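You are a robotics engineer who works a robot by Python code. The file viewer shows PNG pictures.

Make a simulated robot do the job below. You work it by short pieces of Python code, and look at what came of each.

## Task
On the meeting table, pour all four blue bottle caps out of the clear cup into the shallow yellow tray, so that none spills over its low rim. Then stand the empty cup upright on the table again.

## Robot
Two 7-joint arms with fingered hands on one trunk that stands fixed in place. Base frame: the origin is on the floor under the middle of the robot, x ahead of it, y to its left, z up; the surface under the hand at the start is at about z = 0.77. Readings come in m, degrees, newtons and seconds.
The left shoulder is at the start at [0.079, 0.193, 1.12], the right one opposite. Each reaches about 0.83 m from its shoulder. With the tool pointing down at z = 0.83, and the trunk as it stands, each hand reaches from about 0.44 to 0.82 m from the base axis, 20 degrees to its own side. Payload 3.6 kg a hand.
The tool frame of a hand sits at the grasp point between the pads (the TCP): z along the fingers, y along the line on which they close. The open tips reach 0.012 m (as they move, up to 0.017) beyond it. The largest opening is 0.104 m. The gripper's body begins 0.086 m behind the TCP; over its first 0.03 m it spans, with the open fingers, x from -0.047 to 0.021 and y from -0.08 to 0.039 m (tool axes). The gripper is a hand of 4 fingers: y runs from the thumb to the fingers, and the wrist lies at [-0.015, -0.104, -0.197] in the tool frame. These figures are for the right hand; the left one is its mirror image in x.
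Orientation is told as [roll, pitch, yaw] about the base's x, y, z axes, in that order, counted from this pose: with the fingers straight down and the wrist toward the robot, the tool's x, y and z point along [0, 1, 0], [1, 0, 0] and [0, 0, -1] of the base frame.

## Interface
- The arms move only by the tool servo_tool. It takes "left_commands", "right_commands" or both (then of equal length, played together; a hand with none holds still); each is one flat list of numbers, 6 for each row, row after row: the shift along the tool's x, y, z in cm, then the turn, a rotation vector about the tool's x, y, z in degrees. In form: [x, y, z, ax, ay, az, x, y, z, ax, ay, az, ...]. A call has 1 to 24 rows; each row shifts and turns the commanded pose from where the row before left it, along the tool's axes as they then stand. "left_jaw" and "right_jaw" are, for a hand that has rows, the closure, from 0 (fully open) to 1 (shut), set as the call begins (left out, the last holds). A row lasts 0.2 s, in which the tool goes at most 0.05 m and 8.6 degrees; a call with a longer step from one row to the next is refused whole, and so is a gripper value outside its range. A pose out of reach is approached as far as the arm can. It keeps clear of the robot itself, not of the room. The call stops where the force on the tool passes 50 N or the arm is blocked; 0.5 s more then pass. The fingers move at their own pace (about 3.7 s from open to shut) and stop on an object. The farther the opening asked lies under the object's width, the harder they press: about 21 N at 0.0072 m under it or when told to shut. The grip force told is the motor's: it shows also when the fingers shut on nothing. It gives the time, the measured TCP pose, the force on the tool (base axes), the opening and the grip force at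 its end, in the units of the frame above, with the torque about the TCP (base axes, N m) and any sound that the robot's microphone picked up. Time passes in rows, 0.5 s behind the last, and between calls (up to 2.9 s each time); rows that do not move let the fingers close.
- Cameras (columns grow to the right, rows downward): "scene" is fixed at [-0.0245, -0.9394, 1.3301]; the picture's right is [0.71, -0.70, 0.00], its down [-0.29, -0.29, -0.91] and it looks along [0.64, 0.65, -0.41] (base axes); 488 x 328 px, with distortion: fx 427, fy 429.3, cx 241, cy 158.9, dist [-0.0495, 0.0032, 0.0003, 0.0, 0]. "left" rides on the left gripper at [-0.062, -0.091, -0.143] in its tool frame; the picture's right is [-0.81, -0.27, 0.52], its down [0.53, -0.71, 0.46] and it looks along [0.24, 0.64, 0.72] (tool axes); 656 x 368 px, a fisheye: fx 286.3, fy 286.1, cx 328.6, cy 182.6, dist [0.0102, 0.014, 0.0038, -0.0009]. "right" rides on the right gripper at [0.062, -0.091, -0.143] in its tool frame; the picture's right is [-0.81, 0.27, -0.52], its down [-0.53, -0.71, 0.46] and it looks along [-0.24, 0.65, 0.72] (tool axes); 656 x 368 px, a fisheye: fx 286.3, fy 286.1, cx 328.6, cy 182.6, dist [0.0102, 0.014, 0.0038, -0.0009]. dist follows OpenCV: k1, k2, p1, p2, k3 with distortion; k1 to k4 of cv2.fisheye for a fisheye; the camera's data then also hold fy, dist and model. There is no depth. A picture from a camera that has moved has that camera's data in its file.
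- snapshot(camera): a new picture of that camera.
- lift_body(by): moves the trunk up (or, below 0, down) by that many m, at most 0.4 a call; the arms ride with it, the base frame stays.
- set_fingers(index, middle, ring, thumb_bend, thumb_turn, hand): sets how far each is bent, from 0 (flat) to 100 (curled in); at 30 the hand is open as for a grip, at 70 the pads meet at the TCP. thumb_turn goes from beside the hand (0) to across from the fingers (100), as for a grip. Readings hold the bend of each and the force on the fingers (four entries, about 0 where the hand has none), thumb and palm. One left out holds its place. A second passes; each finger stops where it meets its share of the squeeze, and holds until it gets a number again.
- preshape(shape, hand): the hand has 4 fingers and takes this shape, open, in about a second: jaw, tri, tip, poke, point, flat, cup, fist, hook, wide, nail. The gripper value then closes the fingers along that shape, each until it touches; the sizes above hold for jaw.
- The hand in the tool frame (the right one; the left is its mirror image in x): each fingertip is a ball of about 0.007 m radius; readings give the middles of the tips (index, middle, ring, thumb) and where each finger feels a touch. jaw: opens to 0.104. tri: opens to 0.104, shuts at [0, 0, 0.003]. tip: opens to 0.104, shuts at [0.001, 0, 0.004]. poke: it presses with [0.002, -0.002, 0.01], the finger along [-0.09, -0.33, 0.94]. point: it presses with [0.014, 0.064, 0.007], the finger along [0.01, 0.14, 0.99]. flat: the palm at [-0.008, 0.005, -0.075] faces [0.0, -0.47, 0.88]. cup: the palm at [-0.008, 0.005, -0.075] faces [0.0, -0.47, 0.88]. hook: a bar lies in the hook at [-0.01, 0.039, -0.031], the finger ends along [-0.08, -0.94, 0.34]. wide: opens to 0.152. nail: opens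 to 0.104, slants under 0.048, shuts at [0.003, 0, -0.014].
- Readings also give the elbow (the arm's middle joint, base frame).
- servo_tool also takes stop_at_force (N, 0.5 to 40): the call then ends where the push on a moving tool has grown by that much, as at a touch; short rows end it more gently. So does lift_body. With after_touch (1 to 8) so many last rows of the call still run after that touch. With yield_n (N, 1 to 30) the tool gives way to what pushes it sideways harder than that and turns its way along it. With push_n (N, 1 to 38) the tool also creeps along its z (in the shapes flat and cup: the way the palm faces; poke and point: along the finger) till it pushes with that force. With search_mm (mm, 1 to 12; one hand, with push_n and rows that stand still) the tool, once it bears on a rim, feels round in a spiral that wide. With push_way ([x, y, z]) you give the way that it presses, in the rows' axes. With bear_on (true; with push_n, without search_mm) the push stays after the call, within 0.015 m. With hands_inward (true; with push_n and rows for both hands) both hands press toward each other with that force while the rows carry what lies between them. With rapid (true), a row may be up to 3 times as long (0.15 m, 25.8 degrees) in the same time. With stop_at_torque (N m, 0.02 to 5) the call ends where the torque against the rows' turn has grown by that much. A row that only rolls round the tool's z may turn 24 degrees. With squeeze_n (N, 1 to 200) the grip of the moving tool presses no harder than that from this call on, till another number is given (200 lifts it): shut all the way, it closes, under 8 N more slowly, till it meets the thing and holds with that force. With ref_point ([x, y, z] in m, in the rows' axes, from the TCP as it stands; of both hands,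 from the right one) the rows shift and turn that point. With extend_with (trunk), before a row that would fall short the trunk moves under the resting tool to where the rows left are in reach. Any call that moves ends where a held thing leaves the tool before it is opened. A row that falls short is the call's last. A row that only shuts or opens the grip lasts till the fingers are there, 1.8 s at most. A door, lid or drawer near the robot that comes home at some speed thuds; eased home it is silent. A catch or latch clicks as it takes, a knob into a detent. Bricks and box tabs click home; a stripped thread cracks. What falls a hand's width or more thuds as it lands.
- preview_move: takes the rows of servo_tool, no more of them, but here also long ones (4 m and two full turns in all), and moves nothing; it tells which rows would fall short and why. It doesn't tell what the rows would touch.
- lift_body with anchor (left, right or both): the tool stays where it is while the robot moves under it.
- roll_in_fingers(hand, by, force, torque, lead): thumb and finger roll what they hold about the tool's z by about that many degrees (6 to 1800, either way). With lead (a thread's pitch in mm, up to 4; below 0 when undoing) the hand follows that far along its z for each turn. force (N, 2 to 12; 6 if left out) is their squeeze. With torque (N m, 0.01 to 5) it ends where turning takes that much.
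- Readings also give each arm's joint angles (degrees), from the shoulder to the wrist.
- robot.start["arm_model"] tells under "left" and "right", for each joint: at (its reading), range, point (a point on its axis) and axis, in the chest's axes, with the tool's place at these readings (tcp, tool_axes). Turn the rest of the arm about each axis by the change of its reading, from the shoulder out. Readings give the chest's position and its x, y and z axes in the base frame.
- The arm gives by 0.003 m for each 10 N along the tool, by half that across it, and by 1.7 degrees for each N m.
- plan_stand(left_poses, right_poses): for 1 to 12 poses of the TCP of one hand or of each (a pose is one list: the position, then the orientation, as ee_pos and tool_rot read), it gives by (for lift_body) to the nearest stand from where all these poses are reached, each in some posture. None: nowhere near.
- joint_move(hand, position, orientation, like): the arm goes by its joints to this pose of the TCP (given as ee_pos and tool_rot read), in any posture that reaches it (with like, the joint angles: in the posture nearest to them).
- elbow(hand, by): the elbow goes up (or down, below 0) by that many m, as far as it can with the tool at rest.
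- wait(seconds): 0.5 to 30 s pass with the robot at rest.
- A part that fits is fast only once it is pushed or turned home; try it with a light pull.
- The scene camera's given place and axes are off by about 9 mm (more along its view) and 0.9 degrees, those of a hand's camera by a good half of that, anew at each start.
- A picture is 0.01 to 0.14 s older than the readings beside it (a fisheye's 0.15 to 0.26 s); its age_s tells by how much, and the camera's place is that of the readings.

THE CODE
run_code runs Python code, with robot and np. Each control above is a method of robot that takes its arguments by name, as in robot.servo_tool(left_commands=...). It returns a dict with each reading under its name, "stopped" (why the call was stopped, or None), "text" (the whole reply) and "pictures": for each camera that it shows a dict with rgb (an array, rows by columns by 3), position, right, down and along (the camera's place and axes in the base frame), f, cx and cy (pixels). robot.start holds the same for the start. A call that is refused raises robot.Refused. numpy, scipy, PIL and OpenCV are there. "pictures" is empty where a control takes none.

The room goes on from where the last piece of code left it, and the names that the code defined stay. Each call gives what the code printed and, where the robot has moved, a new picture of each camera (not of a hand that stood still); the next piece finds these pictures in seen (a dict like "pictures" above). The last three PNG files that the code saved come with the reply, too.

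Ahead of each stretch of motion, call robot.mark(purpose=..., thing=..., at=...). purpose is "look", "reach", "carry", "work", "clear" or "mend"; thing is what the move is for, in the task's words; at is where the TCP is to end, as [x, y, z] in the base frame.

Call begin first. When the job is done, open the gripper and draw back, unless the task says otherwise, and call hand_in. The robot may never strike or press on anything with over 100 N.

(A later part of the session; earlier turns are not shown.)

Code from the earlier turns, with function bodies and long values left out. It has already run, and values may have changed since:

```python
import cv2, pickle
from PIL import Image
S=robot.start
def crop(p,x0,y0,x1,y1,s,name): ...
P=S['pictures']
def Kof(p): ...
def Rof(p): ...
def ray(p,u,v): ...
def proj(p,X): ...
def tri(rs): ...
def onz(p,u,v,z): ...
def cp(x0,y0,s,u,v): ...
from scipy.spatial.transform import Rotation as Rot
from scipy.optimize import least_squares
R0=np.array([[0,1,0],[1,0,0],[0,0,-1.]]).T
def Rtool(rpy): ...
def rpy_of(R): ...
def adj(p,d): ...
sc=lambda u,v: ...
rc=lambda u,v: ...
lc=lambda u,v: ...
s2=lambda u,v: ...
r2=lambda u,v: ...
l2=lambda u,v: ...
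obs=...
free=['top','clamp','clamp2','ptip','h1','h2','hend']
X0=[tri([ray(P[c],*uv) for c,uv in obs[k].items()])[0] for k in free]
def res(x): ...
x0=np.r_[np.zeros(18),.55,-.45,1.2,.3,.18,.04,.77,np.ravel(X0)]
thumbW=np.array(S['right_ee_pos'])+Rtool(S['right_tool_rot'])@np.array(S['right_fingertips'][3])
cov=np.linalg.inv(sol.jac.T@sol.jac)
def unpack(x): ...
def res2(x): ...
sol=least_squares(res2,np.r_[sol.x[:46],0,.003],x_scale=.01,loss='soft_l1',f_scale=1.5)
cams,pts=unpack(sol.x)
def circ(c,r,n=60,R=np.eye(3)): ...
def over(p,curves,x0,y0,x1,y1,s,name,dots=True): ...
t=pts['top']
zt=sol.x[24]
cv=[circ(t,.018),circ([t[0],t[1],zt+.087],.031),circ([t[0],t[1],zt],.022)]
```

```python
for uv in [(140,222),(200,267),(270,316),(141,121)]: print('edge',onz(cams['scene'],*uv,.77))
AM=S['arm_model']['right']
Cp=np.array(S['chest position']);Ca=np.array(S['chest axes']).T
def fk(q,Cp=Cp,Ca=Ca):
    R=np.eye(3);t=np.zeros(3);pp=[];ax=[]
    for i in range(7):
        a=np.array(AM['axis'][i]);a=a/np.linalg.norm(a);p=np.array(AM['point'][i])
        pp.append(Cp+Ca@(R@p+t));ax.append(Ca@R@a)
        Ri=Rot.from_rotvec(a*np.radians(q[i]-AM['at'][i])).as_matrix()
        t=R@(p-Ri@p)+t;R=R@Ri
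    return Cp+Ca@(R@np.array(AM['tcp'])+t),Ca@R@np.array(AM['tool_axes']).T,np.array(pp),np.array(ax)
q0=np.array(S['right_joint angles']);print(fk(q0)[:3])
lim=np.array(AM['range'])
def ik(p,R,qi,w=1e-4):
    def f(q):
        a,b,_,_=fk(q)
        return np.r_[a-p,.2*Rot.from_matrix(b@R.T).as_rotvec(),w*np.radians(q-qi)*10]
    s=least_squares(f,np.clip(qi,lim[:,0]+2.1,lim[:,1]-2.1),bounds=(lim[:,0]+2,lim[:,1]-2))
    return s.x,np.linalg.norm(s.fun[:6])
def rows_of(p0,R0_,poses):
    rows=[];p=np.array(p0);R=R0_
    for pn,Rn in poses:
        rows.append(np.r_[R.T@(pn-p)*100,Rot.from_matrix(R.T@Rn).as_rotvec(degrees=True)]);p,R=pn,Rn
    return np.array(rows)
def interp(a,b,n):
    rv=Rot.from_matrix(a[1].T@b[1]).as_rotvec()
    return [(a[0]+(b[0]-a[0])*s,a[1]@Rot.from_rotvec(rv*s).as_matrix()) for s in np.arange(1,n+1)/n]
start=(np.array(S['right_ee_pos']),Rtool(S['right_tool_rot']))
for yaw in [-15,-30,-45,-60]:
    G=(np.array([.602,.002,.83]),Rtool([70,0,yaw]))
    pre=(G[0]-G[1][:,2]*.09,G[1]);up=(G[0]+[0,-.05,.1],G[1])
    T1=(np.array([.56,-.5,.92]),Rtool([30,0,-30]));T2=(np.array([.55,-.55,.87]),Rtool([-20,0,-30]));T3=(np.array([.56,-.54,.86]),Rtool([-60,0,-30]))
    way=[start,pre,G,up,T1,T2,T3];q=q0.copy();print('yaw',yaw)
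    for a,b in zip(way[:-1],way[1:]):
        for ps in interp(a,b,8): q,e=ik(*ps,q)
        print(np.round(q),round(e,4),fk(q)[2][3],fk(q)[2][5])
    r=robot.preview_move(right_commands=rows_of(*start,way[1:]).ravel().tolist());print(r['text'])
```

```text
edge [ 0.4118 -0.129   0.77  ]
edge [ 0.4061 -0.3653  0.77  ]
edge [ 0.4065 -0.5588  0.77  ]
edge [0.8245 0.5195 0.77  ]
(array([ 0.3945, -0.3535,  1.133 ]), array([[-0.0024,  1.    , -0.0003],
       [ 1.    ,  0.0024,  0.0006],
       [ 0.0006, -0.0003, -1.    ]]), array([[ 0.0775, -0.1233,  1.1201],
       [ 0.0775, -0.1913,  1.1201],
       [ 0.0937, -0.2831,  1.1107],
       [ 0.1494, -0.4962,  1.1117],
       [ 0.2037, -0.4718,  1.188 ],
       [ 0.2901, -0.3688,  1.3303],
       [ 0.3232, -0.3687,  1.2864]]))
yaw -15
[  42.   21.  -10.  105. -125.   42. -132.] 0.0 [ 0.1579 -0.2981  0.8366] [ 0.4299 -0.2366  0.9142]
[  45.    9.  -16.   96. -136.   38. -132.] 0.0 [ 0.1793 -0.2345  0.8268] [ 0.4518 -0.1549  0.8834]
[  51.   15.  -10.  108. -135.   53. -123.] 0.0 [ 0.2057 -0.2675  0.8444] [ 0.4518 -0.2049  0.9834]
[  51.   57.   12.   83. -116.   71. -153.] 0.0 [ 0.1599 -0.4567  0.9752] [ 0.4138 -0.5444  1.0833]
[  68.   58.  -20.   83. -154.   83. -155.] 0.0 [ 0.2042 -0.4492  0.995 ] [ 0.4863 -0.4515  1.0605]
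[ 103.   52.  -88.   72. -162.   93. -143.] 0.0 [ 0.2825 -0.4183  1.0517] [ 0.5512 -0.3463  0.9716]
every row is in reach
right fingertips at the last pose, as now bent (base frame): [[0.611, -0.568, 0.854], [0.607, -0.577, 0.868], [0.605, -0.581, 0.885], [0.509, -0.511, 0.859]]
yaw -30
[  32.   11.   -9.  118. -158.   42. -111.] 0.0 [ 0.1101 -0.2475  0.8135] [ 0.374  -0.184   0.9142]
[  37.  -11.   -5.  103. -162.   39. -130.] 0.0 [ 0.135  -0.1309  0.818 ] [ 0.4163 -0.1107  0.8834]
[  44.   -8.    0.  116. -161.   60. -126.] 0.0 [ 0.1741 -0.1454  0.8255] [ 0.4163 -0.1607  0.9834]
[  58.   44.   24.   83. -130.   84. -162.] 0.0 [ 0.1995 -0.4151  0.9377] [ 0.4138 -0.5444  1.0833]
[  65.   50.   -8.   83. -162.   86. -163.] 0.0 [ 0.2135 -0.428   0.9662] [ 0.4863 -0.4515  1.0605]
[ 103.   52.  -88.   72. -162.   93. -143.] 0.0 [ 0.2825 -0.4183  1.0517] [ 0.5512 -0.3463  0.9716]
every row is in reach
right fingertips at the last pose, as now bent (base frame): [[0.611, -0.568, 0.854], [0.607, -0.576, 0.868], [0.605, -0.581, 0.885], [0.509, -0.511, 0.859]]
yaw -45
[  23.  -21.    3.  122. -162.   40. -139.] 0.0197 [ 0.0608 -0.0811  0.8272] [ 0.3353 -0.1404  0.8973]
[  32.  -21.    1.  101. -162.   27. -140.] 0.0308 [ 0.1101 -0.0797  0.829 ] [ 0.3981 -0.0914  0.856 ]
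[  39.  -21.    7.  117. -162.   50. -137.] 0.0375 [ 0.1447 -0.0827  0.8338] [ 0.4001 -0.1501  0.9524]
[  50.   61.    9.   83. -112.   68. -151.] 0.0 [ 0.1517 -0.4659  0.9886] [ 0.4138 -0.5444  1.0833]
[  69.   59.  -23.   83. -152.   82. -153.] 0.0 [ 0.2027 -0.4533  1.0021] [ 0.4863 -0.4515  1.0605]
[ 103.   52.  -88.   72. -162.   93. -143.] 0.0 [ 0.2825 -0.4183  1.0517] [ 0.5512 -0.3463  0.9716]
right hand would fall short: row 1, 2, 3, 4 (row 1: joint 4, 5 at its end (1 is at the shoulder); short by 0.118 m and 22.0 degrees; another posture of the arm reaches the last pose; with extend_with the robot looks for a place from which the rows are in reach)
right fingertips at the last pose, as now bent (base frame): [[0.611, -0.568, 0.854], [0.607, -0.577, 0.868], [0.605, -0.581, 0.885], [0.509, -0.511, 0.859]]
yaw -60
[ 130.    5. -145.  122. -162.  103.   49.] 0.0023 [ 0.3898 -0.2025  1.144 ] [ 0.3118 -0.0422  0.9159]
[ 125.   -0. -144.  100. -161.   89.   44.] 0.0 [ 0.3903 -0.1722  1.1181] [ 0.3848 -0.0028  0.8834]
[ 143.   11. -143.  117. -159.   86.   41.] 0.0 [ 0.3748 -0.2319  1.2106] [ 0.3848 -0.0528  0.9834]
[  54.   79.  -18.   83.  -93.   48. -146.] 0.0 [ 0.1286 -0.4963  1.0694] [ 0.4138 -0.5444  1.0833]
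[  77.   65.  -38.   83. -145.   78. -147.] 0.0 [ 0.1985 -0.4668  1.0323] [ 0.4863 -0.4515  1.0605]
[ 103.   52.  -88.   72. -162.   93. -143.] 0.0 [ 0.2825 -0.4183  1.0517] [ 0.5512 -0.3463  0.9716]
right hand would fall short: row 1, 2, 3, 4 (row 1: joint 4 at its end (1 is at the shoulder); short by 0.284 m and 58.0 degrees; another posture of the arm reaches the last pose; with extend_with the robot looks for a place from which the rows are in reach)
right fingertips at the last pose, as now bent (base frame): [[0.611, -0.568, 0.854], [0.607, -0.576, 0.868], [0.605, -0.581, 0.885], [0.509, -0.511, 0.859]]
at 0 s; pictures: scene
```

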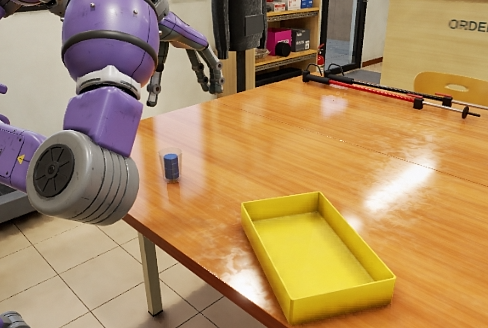

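```python
def ease(n):
    s=np.arange(1,n+1)/n; return s*s*(3-2*s)
def bez(P_,s):
    P_=[np.array(p,float) for p in P_]
    while len(P_)>1: P_=[a+(b-a)*s for a,b in zip(P_[:-1],P_[1:])]
    return P_[0]
def slerp(Ra,Rb,s): return Ra@Rot.from_rotvec(Rot.from_matrix(Ra.T@Rb).as_rotvec()*s).as_matrix()
def show(r):
    print('stopped',r['stopped'],'t',r['t'])
    for k in r:
        if k.startswith('right') or k.startswith('chest p') or 'sound' in k: print(k,r[k])
def check(rows):
    print(len(rows),'max step',np.linalg.norm(rows[:,:3],axis=1).max(),np.linalg.norm(rows[:,3:],axis=1).max())
    t=robot.preview_move(right_commands=rows.ravel().tolist())['text'];print(t);return t.startswith('every row')
Rg=Rtool([70,0,-10]);G=np.array([.602,.002,.828])
pre=G-Rg[:,2]*.085
ctrl=[start[0],pre-Rg[:,2]*.12+[0,0,.02],pre]
poses=[(bez(ctrl,s),slerp(start[1],Rg,s)) for s in ease(16)]
rows=rows_of(*start,poses)
q=q0.copy()
for ps in poses:
    q,e=ik(*ps,q);print(np.round(q),round(e,4),fk(q)[2][3],fk(q)[2][5])
if check(rows):
    robot.mark(purpose='reach',thing='clear cup',at=G.tolist())
    r=robot.servo_tool(right_commands=rows.ravel().tolist(),right_jaw=0);show(r);cmd=poses[-1]
```

```text
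[  89.   79.   -8.  121.  -92.  107. -146.] 0.0 [ 0.1473 -0.4966  1.1104] [ 0.2942 -0.3699  1.3253]
[  85.   79.   -7.  122.  -92.  103. -144.] 0.0 [ 0.1476 -0.4964  1.1049] [ 0.3042 -0.3664  1.3107]
[  80.   77.   -6.  123.  -94.   98. -141.] 0.0 [ 0.1507 -0.4949  1.0944] [ 0.319  -0.361   1.2882]
[  75.   75.   -6.  123.  -97.   93. -138.] 0.0 [ 0.1576 -0.4913  1.0778] [ 0.3371 -0.3543  1.2591]
[  70.   71.   -8.  123. -101.   87. -134.] 0.0 [ 0.1669 -0.4847  1.0555] [ 0.3567 -0.3464  1.2248]
[  66.   66.   -9.  123. -105.   82. -131.] 0.0 [ 0.1761 -0.4745  1.0289] [ 0.3763 -0.3376  1.187 ]
[  63.   61.  -11.  121. -110.   76. -129.] 0.0 [ 0.1836 -0.4607  1.0001] [ 0.3947 -0.328   1.1471]
[  59.   55.  -13.  119. -114.   70. -128.] 0.0 [ 0.1884 -0.4438  0.9712] [ 0.411  -0.3176  1.1066]
[  56.   50.  -14.  116. -117.   64. -128.] 0.0 [ 0.1906 -0.4247  0.9441] [ 0.4245 -0.3065  1.0671]
[  54.   45.  -15.  112. -118.   58. -128.] 0.0 [ 0.1905 -0.4047  0.9203] [ 0.435  -0.2949  1.0298]
[  52.   40.  -16.  109. -119.   52. -129.] 0.0 [ 0.189  -0.3853  0.9006] [ 0.4425 -0.2833  0.9961]
[  50.   36.  -17.  106. -118.   47. -131.] 0.0 [ 0.1867 -0.3677  0.8851] [ 0.4474 -0.272   0.9669]
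[  49.   33.  -17.  103. -117.   43. -133.] 0.0 [ 0.1844 -0.3529  0.8737] [ 0.4503 -0.2618  0.9431]
[  48.   30.  -17.  101. -115.   40. -135.] 0.0 [ 0.1824 -0.3418  0.8659] [ 0.4516 -0.2536  0.9254]
[  48.   29.  -18.  100. -114.   38. -136.] 0.0 [ 0.181  -0.3347  0.8613] [ 0.4521 -0.2481  0.9143]
[  47.   28.  -18.   99. -113.   37. -137.] 0.0 [ 0.1805 -0.3322  0.8598] [ 0.4522 -0.2461  0.9105]
16 max step 4.483019979344362 6.587333449061246
every row is in reach
right fingertips at the last pose, as now bent (base frame): [[0.647, -0.081, 0.862], [0.647, -0.086, 0.845], [0.645, -0.096, 0.831], [0.531, -0.064, 0.856]]
stopped None t 3.5
right_ee_pos [0.5887, -0.0752, 0.8569]
right_tool_rot [70.0, -0.2, -10.2]
right_ft_force [-0.2, 0.4, -0.3]
right_moment [0.0, 0.0, -0.02]
right_finger_gap 0.1039
right_grasp_force 0.0
right_shape jaw
right_bend [30.0, 30.0, 30.0, 30.0, 97.0]
right_finger forces [0.0, 0.1, 0.1, 0.0, 0.1, 0.1]
right_fingertips [[0.0058, 0.0578, 0.0027], [-0.0109, 0.0593, 0.0041], [-0.0282, 0.0591, 0.0007], [-0.0002, -0.0597, 0.0016]]
right_joint angles [51.0, 35.6, -27.2, 99.5, -112.4, 28.7, -130.1]
right_elbow [0.192, -0.3651, 0.8815]
right joints allow a turn about the tool's z of [160.0, 0.0]
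chest position [0.0604, 0.0014, 1.1303]
at 4 s; pictures: scene, right
```

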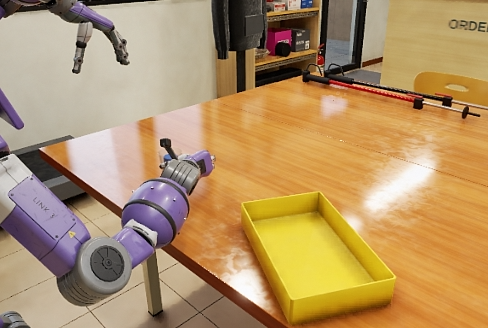

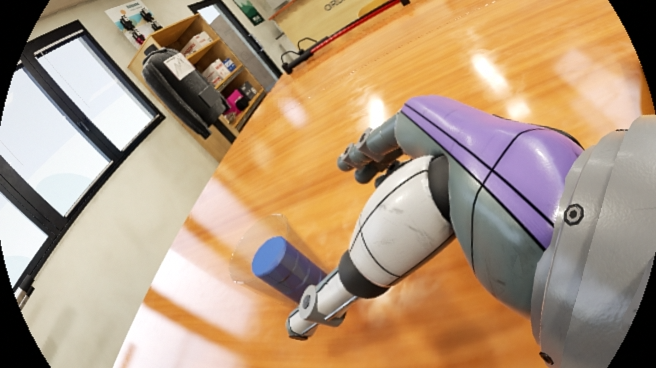

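```python
P1=dict(seen)
pr=adj(P1['right'],sol.x[6:12])
cv=[circ(t,.0195) if False else circ(pts['top'],.0195),circ([.602,.002,.859],.033),circ([.602,.002,.769],.025)]
over(pr,cv,215,195,355,335,7,'a.png')
crop(P1['right'],215,195,355,335,7,'b.png')
crop(P1['right'],260,0,440,100,6,'c.png')
```

```text
at 4 s; pictures: a.png, b.png, c.png
```

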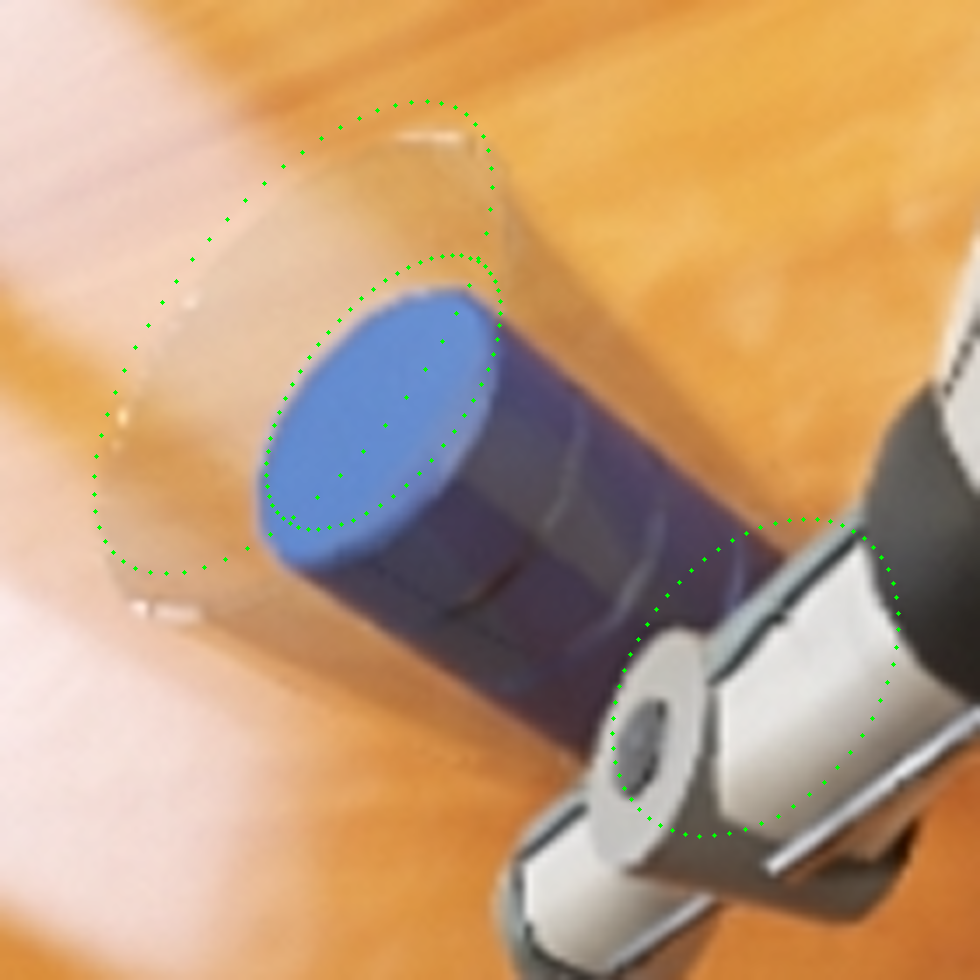

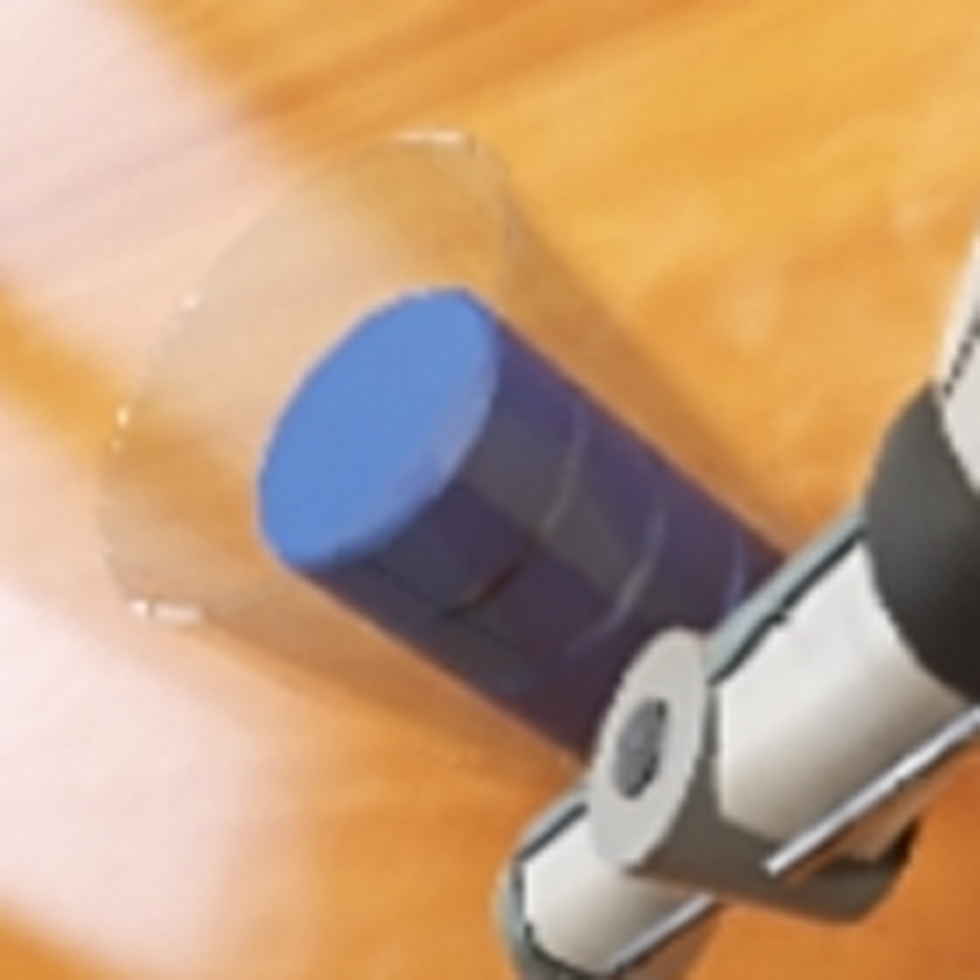

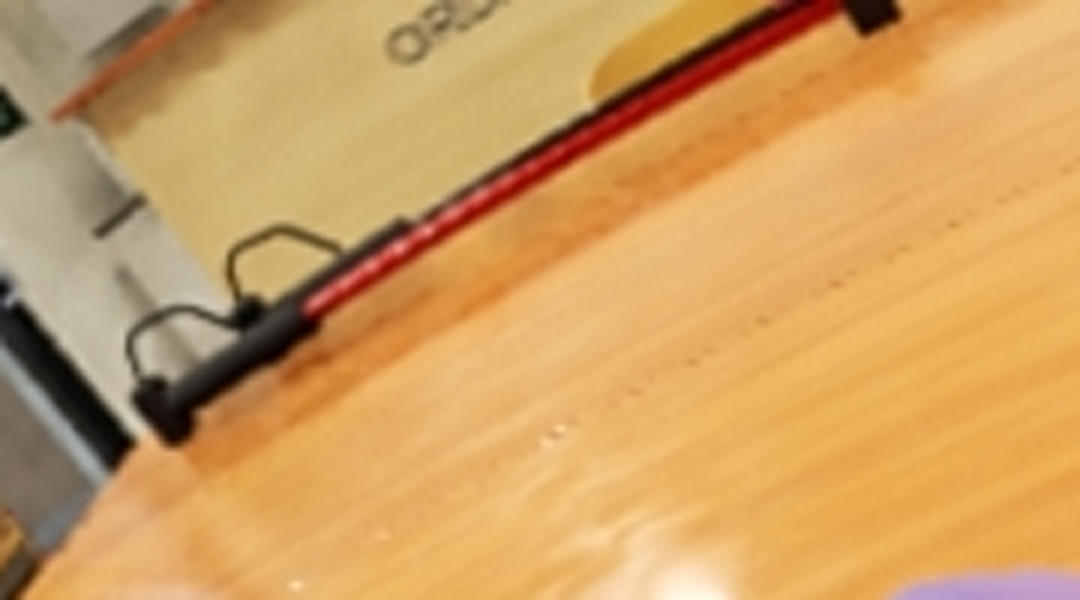

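```python
r3=lambda u,v:cp(260,0,6,u,v); r4=lambda u,v:cp(215,195,7,u,v)
obs1={'top':r4(379,428),'h1':r3(307,305),'hend':r3(163,412)}
rimpx=np.array([r4(*a) for a in [(430,135),(480,145),(515,230),(190,300),(122,417),(100,520),(140,608),(185,616),(300,185)]])
obs.pop('Ab',None)
def res3(x):
    c,p=unpack(x);pr=adj(P1['right'],x[6:12]);r=list(res2(x))
    for k,uv in obs1.items(): r+=list((proj(pr,p[k])[0]-uv)/.7)
    return np.array(r)
sol2=least_squares(res3,sol.x,x_scale=.01,loss='soft_l1',f_scale=1.5)
print(sol2.cost,sol2.x[:18].reshape(3,6),sol2.x[18:25],sol2.x[-2:]);cams,pts=unpack(sol2.x)
for k in pts: print(k,pts[k])
print(np.round(sol2.fun,1))
pr=adj(P1['right'],sol2.x[6:12])
def fr(x):
    r=[np.linalg.norm(onz(pr,*uv,x[2])[:2]-x[:2])-x[3] for uv in rimpx]
    for c,uv in [('scene',cp(140,135,12,365,205)),('right',cp(95,60,12,375,300)),('left',cp(340,175,12,385,375))]:
        o,d=ray(cams[c],*uv);r+=list(np.cross(x[:3]-o,d)*.5)
    return np.array(r)
s=least_squares(fr,[.6,0,.858,.033]);print(s.x,s.fun)
```

```text
30.188685165829853 [[ 0.0007  0.0018  0.0071  0.0004  0.0178 -0.0118]
 [-0.0021 -0.0013  0.0003  0.0187  0.0016 -0.0008]
 [-0.0016  0.0027  0.0009  0.0008  0.0102  0.0009]] [ 0.5801 -0.5001  1.051   0.3288  0.1931  0.0585  0.7704] [0.0014 0.0067]
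A [ 0.578  -0.3094  0.829 ]
Ab [ 0.5785 -0.3114  0.7704]
B [ 0.7456 -0.4053  0.829 ]
Bb [ 0.7409 -0.4066  0.7771]
C [ 0.5823 -0.6907  0.829 ]
Cb [ 0.5817 -0.6887  0.7704]
D [ 0.4146 -0.5948  0.829 ]
Db [ 0.4166 -0.5942  0.7704]
top [0.5983 0.0017 0.846 ]
clamp [ 1.7129 -0.2079  0.7978]
clamp2 [ 1.8155 -0.2893  0.8016]
ptip [ 1.7069 -0.4585  0.8048]
h1 [1.721  0.2534 0.8162]
h2 [1.8178 0.178  0.8091]
hend [1.7234 0.3992 0.8161]
thumb [ 0.3353 -0.3563  1.1316]
[-0.1 -0.2 -0.1  1.1  0.3 -0.9  0.5  0.8  1.2  0.5 -0.  -0.5  0.7  1.6  0.2 -1.  -0.2  0.6  0.  -0.4 -1.  -0.9 -7.1  1.   0.2  0.5 -2.1 -1.  -0.2  0.2  0.
  0.   0.4  1.7  0.2 -0.2 -0.4 -0.6  0.7  0.2 -0.2  0.6  0.5 -0.6  0.1 -0.4 -0.4  0.4 -0.1 -1.1  0.4 -0.2 -0.2  0.8 -0.5 -0.8 -0.1  0.1 -0.1 -0.2  0.1  0.
  0.1  0.3  1.2  0.   1.9 -1.2 -0.7 -0.4  0.1  3.6  0.3 -0.2 -0.5  0.9  0.3  0.2  1.9  0.2  0.1  0.1  0.7  0.  -1.1  0.3  1.1  0.2  0.1]
[0.597  0.0007 0.8609 0.0334] [-0.001  -0.0003  0.0008  0.      0.0004 -0.0001 -0.0001 -0.0001  0.0004 -0.0001 -0.0001 -0.0004 -0.0005  0.0003 -0.0001  0.0002 -0.0005  0.    ]
at 4 s; pictures: none, as the robot has not moved
```

```python
cup=np.array([.5975,.001,.770])
G=np.array([cup[0],cup[1],.829])-Rg[:,2]*.003
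poses=[(cmd[0]+(G-cmd[0])*s,Rg) for s in ease(6)]
rows=rows_of(*cmd,poses)
if check(rows):
    robot.mark(purpose='reach',thing='clear cup',at=G.tolist())
    r=robot.servo_tool(right_commands=rows.ravel().tolist(),right_jaw=0.12);show(r);cmd=poses[-1]
    Pg0=r['pictures']
    if r['stopped'] is None and max(r['right_finger forces'])<.6:
        r=robot.servo_tool(right_commands=[0]*6,right_jaw=1,squeeze_n=8);show(r);print(r['text'][-300:])
```

```text
6 max step 1.9286273324864514 6.3464835326104716e-15
every row is in reach
right fingertips at the last pose, as now bent (base frame): [[0.656, -0.006, 0.835], [0.656, -0.011, 0.818], [0.654, -0.021, 0.804], [0.54, 0.011, 0.829]]
stopped None t 5.1
right_ee_pos [0.5982, -0.0, 0.8282]
right_tool_rot [70.0, -0.2, -10.2]
right_ft_force [-0.7, 0.5, -0.8]
right_moment [-0.02, -0.01, -0.01]
right_finger_gap 0.0901
right_grasp_force 0.0
right_shape jaw
right_bend [35.0, 34.0, 35.0, 36.0, 98.0]
right_finger forces [0.0, 0.0, 0.0, 0.0, 0.0, 0.0]
right_fingertips [[0.006, 0.0529, 0.0038], [-0.0104, 0.0527, 0.0042], [-0.0271, 0.0528, 0.0003], [-0.0005, -0.0529, 0.0031]]
right_joint angles [52.4, 23.5, -30.8, 94.3, -127.2, 28.1, -125.1]
right_elbow [0.2061, -0.3016, 0.8578]
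right joints allow a turn about the tool's z of [150.0, -10.0]
chest position [0.0604, 0.0013, 1.1303]
stopped None t 7.2
right_ee_pos [0.5981, -0.0001, 0.8284]
right_tool_rot [70.0, -0.2, -10.2]
right_ft_force [-0.3, -0.2, 0.8]
right_mean force [0.01, -0.11, -0.2]
right_moment [0.0, 0.0, -0.03]
right_finger_gap 0.0565
right_grasp_force 8.9
right_shape jaw
right_bend [48.0, 48.0, 51.0, 49.0, 100.0]
right_finger forces [4.0, 2.5, 1.0, 0.0, 7.5, 0.1]
right_fingertips [[0.0057, 0.036, 0.0035], [-0.0109, 0.0363, 0.0043], [-0.0272, 0.0324, 0.0006], [-0.0004, -0.0363, 0.0033]]
right_touch [[0.0073, 0.0308, 0.0031], [-0.0093, 0.03, 0.004], [-0.026, 0.0268, 0.0024], [0.001, -0.0309, 0.0024]]
right_joint angles [52.4, 23.5, -30.8, 94.3, -127.3, 28.2, -125.1]
right_elbow [0.2061, -0.3016, 0.8578]
right joints allow a turn about the tool's z of [150.0, -10.0]
chest position [0.0604, 0.0013, 1.1303]
30.8, 94.3, -127.3, 28.2, -125.1]
right_elbow: [0.2061, -0.3016, 0.8578]
right joints allow a turn about the tool's z of: [150.0, -10.0]
trunk travel left (down, up): [-0.353, 0.184]
chest position: [0.0604, 0.0013, 1.1303]
chest axes: [[0.8528, 0.0, -0.5222], [0.0, 1.0, 0.0], [0.5222, 0.0, 0.8528]]
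at 7 s; pictures: scene, right
```

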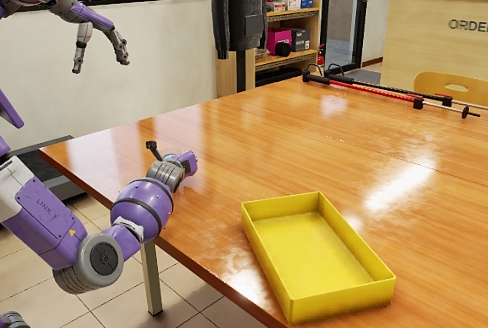

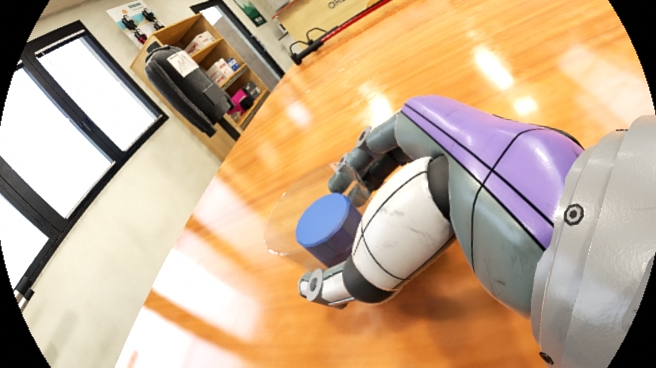

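```python
Pg=dict(seen);rg=r
pr=adj(Pg['right'],sol2.x[6:12])
cv=[circ(pts['top'],.0195),circ([.5975,.001,.861],.0334),circ([.5975,.001,.77],.025)]
over(pr,cv,250,150,400,310,6,'a.png')
over(adj(Pg0['right'],sol2.x[6:12]),cv,250,150,400,310,6,'b.png')
# cup in tool frame
pm=np.array(r['right_ee_pos'])
toT=lambda X:(np.atleast_2d(X)-pm)@Rg
rimT=toT(circ([.598,.001,.861],.0334));baseT=toT(circ([.598,.001,.770],.025))
fw=Rg[:,2].copy();fw[2]=0;fw/=np.linalg.norm(fw)
lipT=toT(np.array([.598,.001,.861])+fw*.0334)[0];print('lipT',lipT)
tc=np.array([.580,-.500,0]);ta=1.051;tu=np.array([np.cos(ta),np.sin(ta),0]);tv=np.array([np.sin(ta),-np.cos(ta),0]);Z=np.array([0,0,1.])
def pourpose(tilt,lu,lz,yaw=-30):
    R=Rtool([70-tilt,0,yaw]);return tc+tu*lu+Z*lz-R@lipT,R
camT=np.array([.062,-.091,-.143])
def report(ps,q):
    p,R=ps;W=lambda X:p+np.atleast_2d(X)@R.T
    f=lambda X:np.round([(X-tc)@tu,(X-tc)@tv,X[2]],3)
    b=W(baseT);q,e=ik(p,R,q)
    up=R@(Rg.T@Z)
    print('tilt %3.0f'%np.degrees(np.arccos(np.clip(up[2],-1,1))),'tcp',np.round(p,3),'base',f(b[b[:,2].argmin()]),'lip',f(W(lipT)[0]),'cam',f(W(camT)[0]),np.round(q),round(e,3))
    return q
T1=pourpose(45,-.015,.900)
ctrl=[G,G+[0,0,.10],G+[-.01,-.10,.11],T1[0]+[0.01,.10,.04],T1[0]]
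n=20
carry=[]
for s in ease(n):
    k=np.clip((s-.6)/.4,0,1)
    carry.append((bez(ctrl,s),Rtool([70-45*k*k,0,-10-20*s*s])))
q=np.array(r['right_joint angles'])
for ps in carry: q=report(ps,q)
rows=rows_of(*cmd,carry);check(rows)
key=[(45,-.015,.900),(70,-.015,.852),(90,-.015,.826),(105,-.018,.818),(120,-.024,.818),(135,-.03,.822)]
for k in key: q=report(pourpose(*k),q)
check(rows_of(*cmd,carry[1::2]+[pourpose(*k) for k in key[1:]]))
```

```text
Traceback (most recent call last):
  File "code12", line 6, in <module>
    over(adj(Pg0['right'],sol2.x[6:12]),cv,250,150,400,310,6,'b.png')
             ~~~^^^^^^^^^
KeyError: 'right'
at 7 s; pictures: a.png
```

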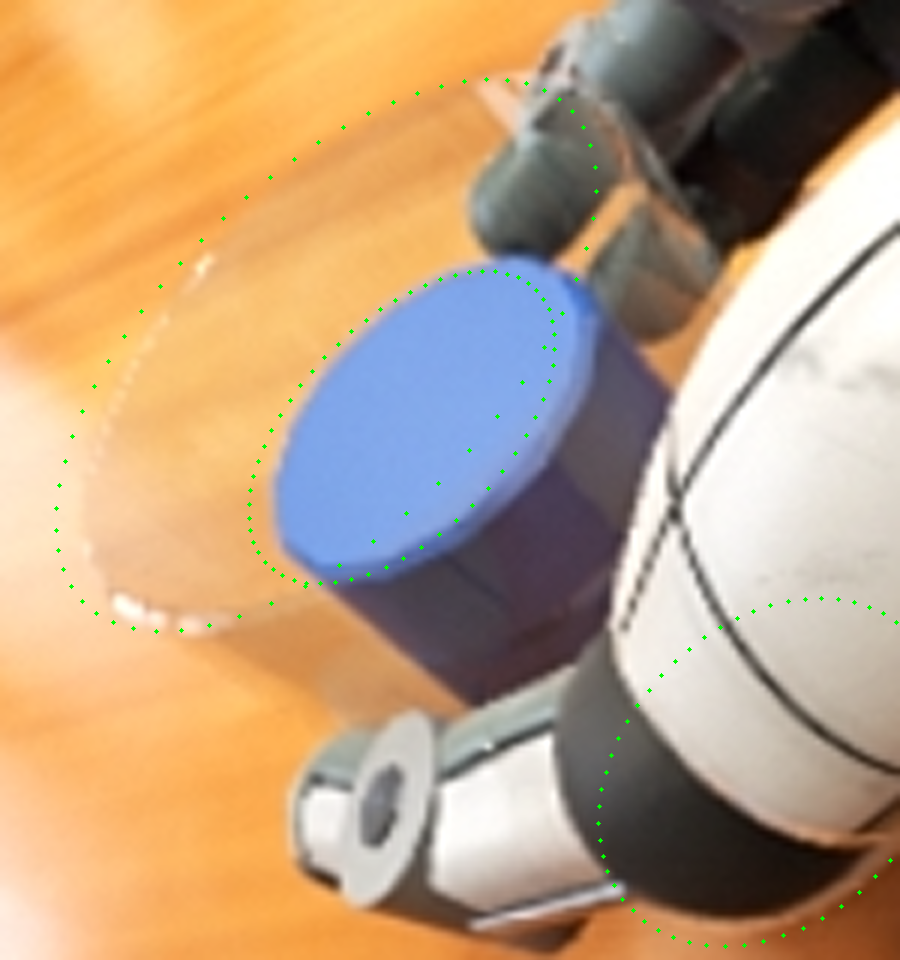

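```python
pm=np.array(r['right_ee_pos'])
toT=lambda X:(np.atleast_2d(X)-pm)@Rg
rimT=toT(circ([.599,.001,.861],.0334));baseT=toT(circ([.599,.001,.770],.025))
fw=Rg[:,2].copy();fw[2]=0;fw/=np.linalg.norm(fw)
lipT=toT(np.array([.599,.001,.861])+fw*.0334)[0];print('lipT',lipT)
tc=np.array([.580,-.500,0]);ta=1.051;tu=np.array([np.cos(ta),np.sin(ta),0]);tv=np.array([np.sin(ta),-np.cos(ta),0]);Z=np.array([0,0,1.])
def pourpose(tilt,lu,lz,yaw=-30):
    R=Rtool([70-tilt,0,yaw]);return tc+tu*lu+Z*lz-R@lipT,R
camT=np.array([.062,-.091,-.143])
def report(ps,q):
    p,R=ps;W=lambda X:p+np.atleast_2d(X)@R.T
    f=lambda X:np.round([(X-tc)@tu,(X-tc)@tv,X[2]],3)
    b=W(baseT);q,e=ik(p,R,q)
    up=R@(Rg.T@Z)
    print('tilt %3.0f'%np.degrees(np.arccos(np.clip(up[2],-1,1))),'tcp',np.round(p,3),'base',f(b[b[:,2].argmin()]),'lip',f(W(lipT)[0]),'cam',f(W(camT)[0]),'wr',f(fk(q)[2][5]),np.round(q),round(e,3))
    return q
T1=pourpose(45,-.015,.900)
ctrl=[G,G+[0,0,.10],G+[-.01,-.10,.11],T1[0]+[0.01,.10,.04],T1[0]]
n=20
carry=[]
for s in ease(n):
    k=np.clip((s-.6)/.4,0,1)
    carry.append((bez(ctrl,s),Rtool([70-45*k*k,0,-10-20*s*s])))
q=np.array(r['right_joint angles'])
for ps in carry: q=report(ps,q)
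rows=rows_of(*cmd,carry);check(rows)
key=[(45,-.015,.900),(70,-.015,.852),(90,-.015,.826),(105,-.018,.818),(120,-.024,.818),(135,-.03,.822)]
for k in key: q=report(pourpose(*k),q)
check(rows_of(*cmd,carry[1::2]+[pourpose(*k) for k in key[1:]]))
```

```text
lipT [0.0425 0.0007 0.0214]
tilt   0 tcp [ 0.597 -0.002  0.833] base [ 0.455 -0.211  0.774] lip [ 0.474 -0.244  0.865] cam [ 0.304 -0.28   0.94 ] wr [ 0.226 -0.267  0.886] [  53.   24.  -31.   95. -127.   29. -125.] 0.0
tilt   0 tcp [ 0.597 -0.002  0.841] base [ 0.454 -0.211  0.782] lip [ 0.473 -0.244  0.873] cam [ 0.303 -0.28   0.948] wr [ 0.226 -0.266  0.894] [  53.   24.  -30.   96. -128.   30. -124.] 0.0
tilt   0 tcp [ 0.597 -0.004  0.852] base [ 0.453 -0.21   0.794] lip [ 0.472 -0.243  0.885] cam [ 0.301 -0.279  0.96 ] wr [ 0.224 -0.266  0.906] [  53.   24.  -29.   98. -129.   32. -122.] 0.0
tilt   0 tcp [ 0.596 -0.009  0.866] base [ 0.448 -0.208  0.808] lip [ 0.467 -0.241  0.899] cam [ 0.297 -0.278  0.973] wr [ 0.22  -0.264  0.92 ] [  53.   25.  -28.  100. -130.   34. -120.] 0.0
tilt   0 tcp [ 0.595 -0.018  0.881] base [ 0.439 -0.204  0.822] lip [ 0.459 -0.237  0.913] cam [ 0.289 -0.274  0.988] wr [ 0.211 -0.261  0.934] [  53.   26.  -27.  102. -129.   36. -119.] 0.0
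tilt   0 tcp [ 0.594 -0.034  0.894] base [ 0.424 -0.197  0.836] lip [ 0.444 -0.23   0.927] cam [ 0.274 -0.269  1.001] wr [ 0.197 -0.256  0.948] [  53.   28.  -25.  104. -128.   37. -118.] 0.0
tilt   0 tcp [ 0.592 -0.059  0.906] base [ 0.402 -0.187  0.848] lip [ 0.422 -0.219  0.939] cam [ 0.253 -0.26   1.014] wr [ 0.175 -0.249  0.96 ] [  53.   32.  -23.  106. -125.   38. -117.] 0.0
tilt   0 tcp [ 0.589 -0.093  0.916] base [ 0.371 -0.172  0.858] lip [ 0.391 -0.204  0.949] cam [ 0.223 -0.248  1.024] wr [ 0.145 -0.238  0.97 ] [  52.   36.  -20.  107. -120.   38. -119.] 0.0
tilt   0 tcp [ 0.585 -0.136  0.924] base [ 0.331 -0.154  0.865] lip [ 0.352 -0.186  0.956] cam [ 0.185 -0.233  1.031] wr [ 0.107 -0.224  0.977] [  49.   42.  -16.  108. -112.   37. -123.] 0.0
tilt   0 tcp [ 0.58  -0.187  0.929] base [ 0.284 -0.132  0.87 ] lip [ 0.306 -0.163  0.961] cam [ 0.139 -0.214  1.036] wr [ 0.061 -0.208  0.982] [  45.   47.  -10.  106. -101.   37. -130.] 0.0
tilt   0 tcp [ 0.576 -0.244  0.931] base [ 0.231 -0.108  0.873] lip [ 0.254 -0.138  0.964] cam [ 0.089 -0.194  1.038] wr [ 0.011 -0.189  0.984] [  41.   49.   -2.  102.  -91.   39. -140.] 0.0
tilt   1 tcp [ 0.57  -0.304  0.931] base [ 0.191 -0.11   0.872] lip [ 0.2   -0.112  0.963] cam [ 0.038 -0.173  1.039] wr [-0.041 -0.171  0.987] [  38.   51.    6.   97.  -83.   44. -149.] 0.0
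tilt   4 tcp [ 0.565 -0.362  0.929] base [ 0.134 -0.084  0.869] lip [ 0.149 -0.087  0.959] cam [-0.007 -0.154  1.044] wr [-0.089 -0.154  0.995] [  37.   53.   11.   90.  -79.   49. -155.] 0.0
tilt  10 tcp [ 0.561 -0.416  0.925] base [ 0.08  -0.06   0.864] lip [ 0.103 -0.063  0.952] cam [-0.041 -0.137  1.05 ] wr [-0.128 -0.139  1.01 ] [  38.   57.   13.   84.  -79.   53. -160.] 0.0
tilt  17 tcp [ 0.557 -0.462  0.921] base [ 0.03  -0.039  0.857] lip [ 0.064 -0.043  0.942] cam [-0.064 -0.122  1.056] wr [-0.155 -0.127  1.027] [  39.   62.   11.   78.  -80.   55. -162.] 0.0
tilt  25 tcp [ 0.553 -0.498  0.916] base [-0.012 -0.023  0.852] lip [ 0.033 -0.026  0.931] cam [-0.076 -0.111  1.06 ] wr [-0.169 -0.118  1.043] [  42.   65.    8.   75.  -84.   56. -163.] 0.0
tilt  32 tcp [ 0.551 -0.524  0.91 ] base [-0.045 -0.012  0.847] lip [ 0.011 -0.014  0.919] cam [-0.077 -0.103  1.061] wr [-0.172 -0.112  1.057] [  45.   68.    4.   73.  -89.   57. -163.] 0.0
tilt  39 tcp [ 0.549 -0.542  0.906] base [-0.067 -0.005  0.844] lip [-0.004 -0.006  0.909] cam [-0.073 -0.097  1.06 ] wr [-0.167 -0.109  1.067] [  48.   70.   -0.   73.  -95.   57. -161.] 0.0
tilt  43 tcp [ 0.548 -0.551  0.903] base [-0.081 -0.001  0.842] lip [-0.012 -0.001  0.902] cam [-0.069 -0.093  1.058] wr [-0.162 -0.106  1.072] [  51.   71.   -3.   73.  -99.   58. -159.] 0.0
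tilt  45 tcp [ 0.548 -0.554  0.901] base [-0.085  0.     0.842] lip [-0.015 -0.     0.9  ] cam [-0.066 -0.092  1.057] wr [-0.159 -0.106  1.074] [  52.   71.   -4.   73. -101.   58. -159.] 0.0
20 max step 5.988993896165598 8.137158911790273
every row is in reach
right fingertips at the last pose, as now bent (base frame): [[0.583, -0.565, 0.901], [0.576, -0.578, 0.893], [0.564, -0.59, 0.89], [0.518, -0.534, 0.899]]
tilt  45 tcp [ 0.548 -0.554  0.901] base [-0.085  0.     0.842] lip [-0.015 -0.     0.9  ] cam [-0.066 -0.092  1.057] wr [-0.159 -0.106  1.074] [  52.   71.   -4.   73. -101.   58. -159.] 0.0
tilt  70 tcp [ 0.551 -0.549  0.873] base [-0.103 -0.     0.829] lip [-0.015 -0.     0.852] cam [ 0.005 -0.092  1.016] wr [-0.072 -0.105  1.071] [  63.   67.  -17.   81. -130.   69. -150.] 0.0
tilt  90 tcp [ 0.556 -0.541  0.861] base [-0.106 -0.     0.834] lip [-0.015 -0.     0.826] cam [ 0.06  -0.091  0.974] wr [ 0.006 -0.105  1.051] [  72.   60.  -29.   83. -151.   81. -150.] 0.0
tilt 105 tcp [ 0.559 -0.535  0.86 ] base [-0.104 -0.     0.85 ] lip [-0.018  0.     0.818] cam [ 0.093 -0.091  0.941] wr [ 0.061 -0.105  1.03 ] [  79.   56.  -42.   81. -162.   88. -150.] 0.0
tilt 120 tcp [ 0.562 -0.53   0.864] base [-0.099  0.     0.871] lip [-0.024  0.     0.818] cam [ 0.115 -0.091  0.909] wr [ 0.107 -0.105  1.003] [  96.   55.  -72.   77. -162.   92. -145.] 0.0
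tilt 135 tcp [ 0.565 -0.524  0.87 ] base [-0.088  0.     0.892] lip [-0.03  -0.     0.822] cam [ 0.128 -0.091  0.874] wr [ 0.144 -0.104  0.966] [ 106.   48.  -93.   70. -162.   96. -143.] 0.0
15 max step 11.718950588448008 24.999999999999996
every row is in reach
right fingertips at the last pose, as now bent (base frame): [[0.596, -0.543, 0.862], [0.593, -0.549, 0.878], [0.588, -0.55, 0.894], [0.533, -0.508, 0.868]]
at 7 s; pictures: scene
```

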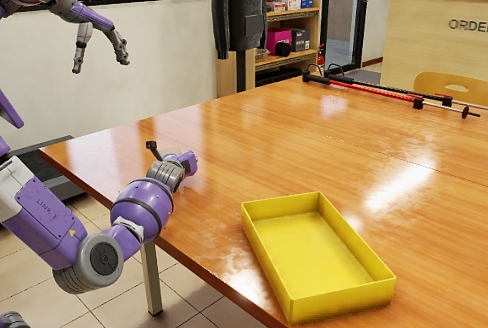

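```python
def retime(fn,n,ramp=.25,wr=.0058):
    ss=np.linspace(0,1,401);ps=[fn(s) for s in ss]
    d=[0]+[np.hypot(np.linalg.norm(b[0]-a[0]),wr*np.degrees(Rot.from_matrix(a[1].T@b[1]).magnitude())) for a,b in zip(ps[:-1],ps[1:])]
    L=np.cumsum(d);L/=L[-1]
    tt=(np.arange(n)+.5)/n;v=np.minimum(1,np.minimum(tt,1-tt)/ramp);c=np.cumsum(v)/v.sum()
    return [fn(s) for s in np.interp(c,L,ss)]
def fcarry(s):
    k=np.clip((s-.6)/.4,0,1);return bez(ctrl,s),Rtool([70-45*k*k,0,-10-20*s*s])
carry=retime(fcarry,24,.3)
rows=rows_of(*cmd,carry)
if check(rows):
    robot.mark(purpose='carry',thing='clear cup with the blue bottle caps',at=T1[0].tolist())
    r=robot.servo_tool(right_commands=rows.ravel().tolist());show(r);cmd=carry[-1]
```

```text
24 max step 4.348798631115388 5.885270532889186
every row is in reach
right fingertips at the last pose, as now bent (base frame): [[0.583, -0.565, 0.901], [0.576, -0.578, 0.893], [0.564, -0.59, 0.89], [0.518, -0.534, 0.899]]
stopped None t 12.4
right_ee_pos [0.5487, -0.5529, 0.9019]
right_tool_rot [25.0, 0.0, -29.9]
right_ft_force [0.0, 0.5, -1.0]
right_moment [0.0, -0.02, 0.01]
right_finger_gap 0.056
right_grasp_force 8.2
right_shape jaw
right_bend [48.0, 48.0, 51.0, 49.0, 100.0]
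right_finger forces [4.6, 2.1, 0.8, 0.1, 7.5, 0.0]
right_fingertips [[0.0057, 0.036, 0.0035], [-0.0109, 0.0363, 0.0043], [-0.0272, 0.0324, 0.0006], [0.001, -0.0367, 0.0023]]
right_touch [[0.0062, 0.0304, 0.0029], [-0.0106, 0.0301, 0.0033], [-0.0258, 0.0264, 0.0021], [0.0006, -0.0313, 0.0029]]
right_joint angles [52.4, 73.8, -8.6, 73.5, -97.6, 55.4, -157.9]
right_elbow [0.1386, -0.4914, 1.0432]
right joints allow a turn about the tool's z of [100.0, 0.0]
chest position [0.0612, 0.0005, 1.1292]
at 12 s; pictures: scene, right
```

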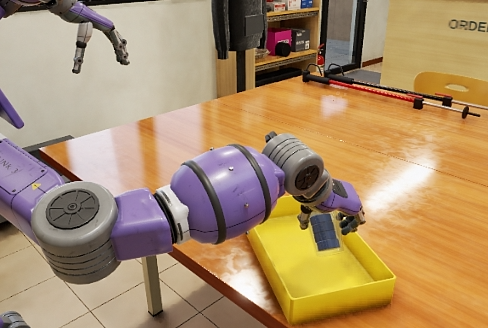

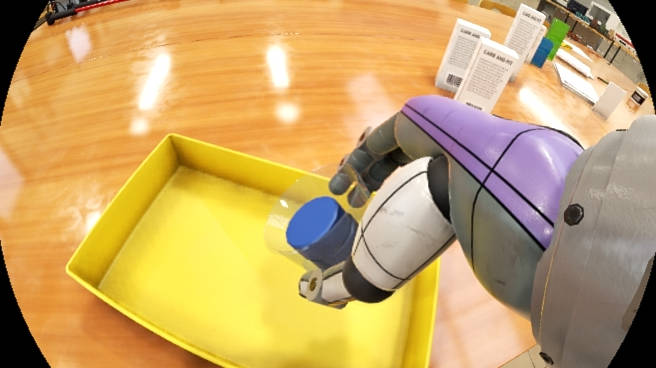

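```python
P2=dict(seen);pr=adj(P2['right'],sol2.x[6:12])
def seg(a,b,n=25): return np.linspace(a,b,n)
cv=[seg(pts[a],pts[b]) for a,b in ['AB','BC','CD','DA']]+[seg(pts['B'],pts['Bb'],6)]
pm_=np.array(r['right_ee_pos']);Rm=Rtool(r['right_tool_rot'])
cv+=[pm_+rimT@Rm.T,pm_+baseT@Rm.T]
over(pr,cv,40,100,480,368,3,'a.png')
over(adj(P2['scene'],sol2.x[:6]),cv,230,160,410,328,6,'b.png')
from scipy.interpolate import PchipInterpolator
key=np.array([(45,-.015,.900),(70,-.015,.850),(90,-.015,.824),(105,-.018,.817),(120,-.026,.819),(135,-.036,.824)])
kf=PchipInterpolator(key[:,0],key[:,1:])
pp=lambda a:pourpose(a,*kf(a))
dt=np.array([2,4,5.5,6,6,6,5.5,5,4,3.5,3,2.5,2.5,2.5,2.5,2.5,2.5,2.5,2.5,2,1.5,1]);tilts=45+np.cumsum(dt);print(tilts)
pour=[pp(a) for a in tilts]
rows=rows_of(*cmd,pour);check(rows)
```

```text
[ 47.   51.   56.5  62.5  68.5  74.5  80.   85.   89.   92.5  95.5  98.  100.5 103.  105.5 108.  110.5 113.  115.5 117.5 119.  120. ]
22 max step 0.7284997910333509 6.000000000000002
every row is in reach
right fingertips at the last pose, as now bent (base frame): [[0.593, -0.548, 0.858], [0.588, -0.558, 0.871], [0.58, -0.562, 0.886], [0.529, -0.515, 0.863]]
at 12 s; pictures: scene, a.png, b.png
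```

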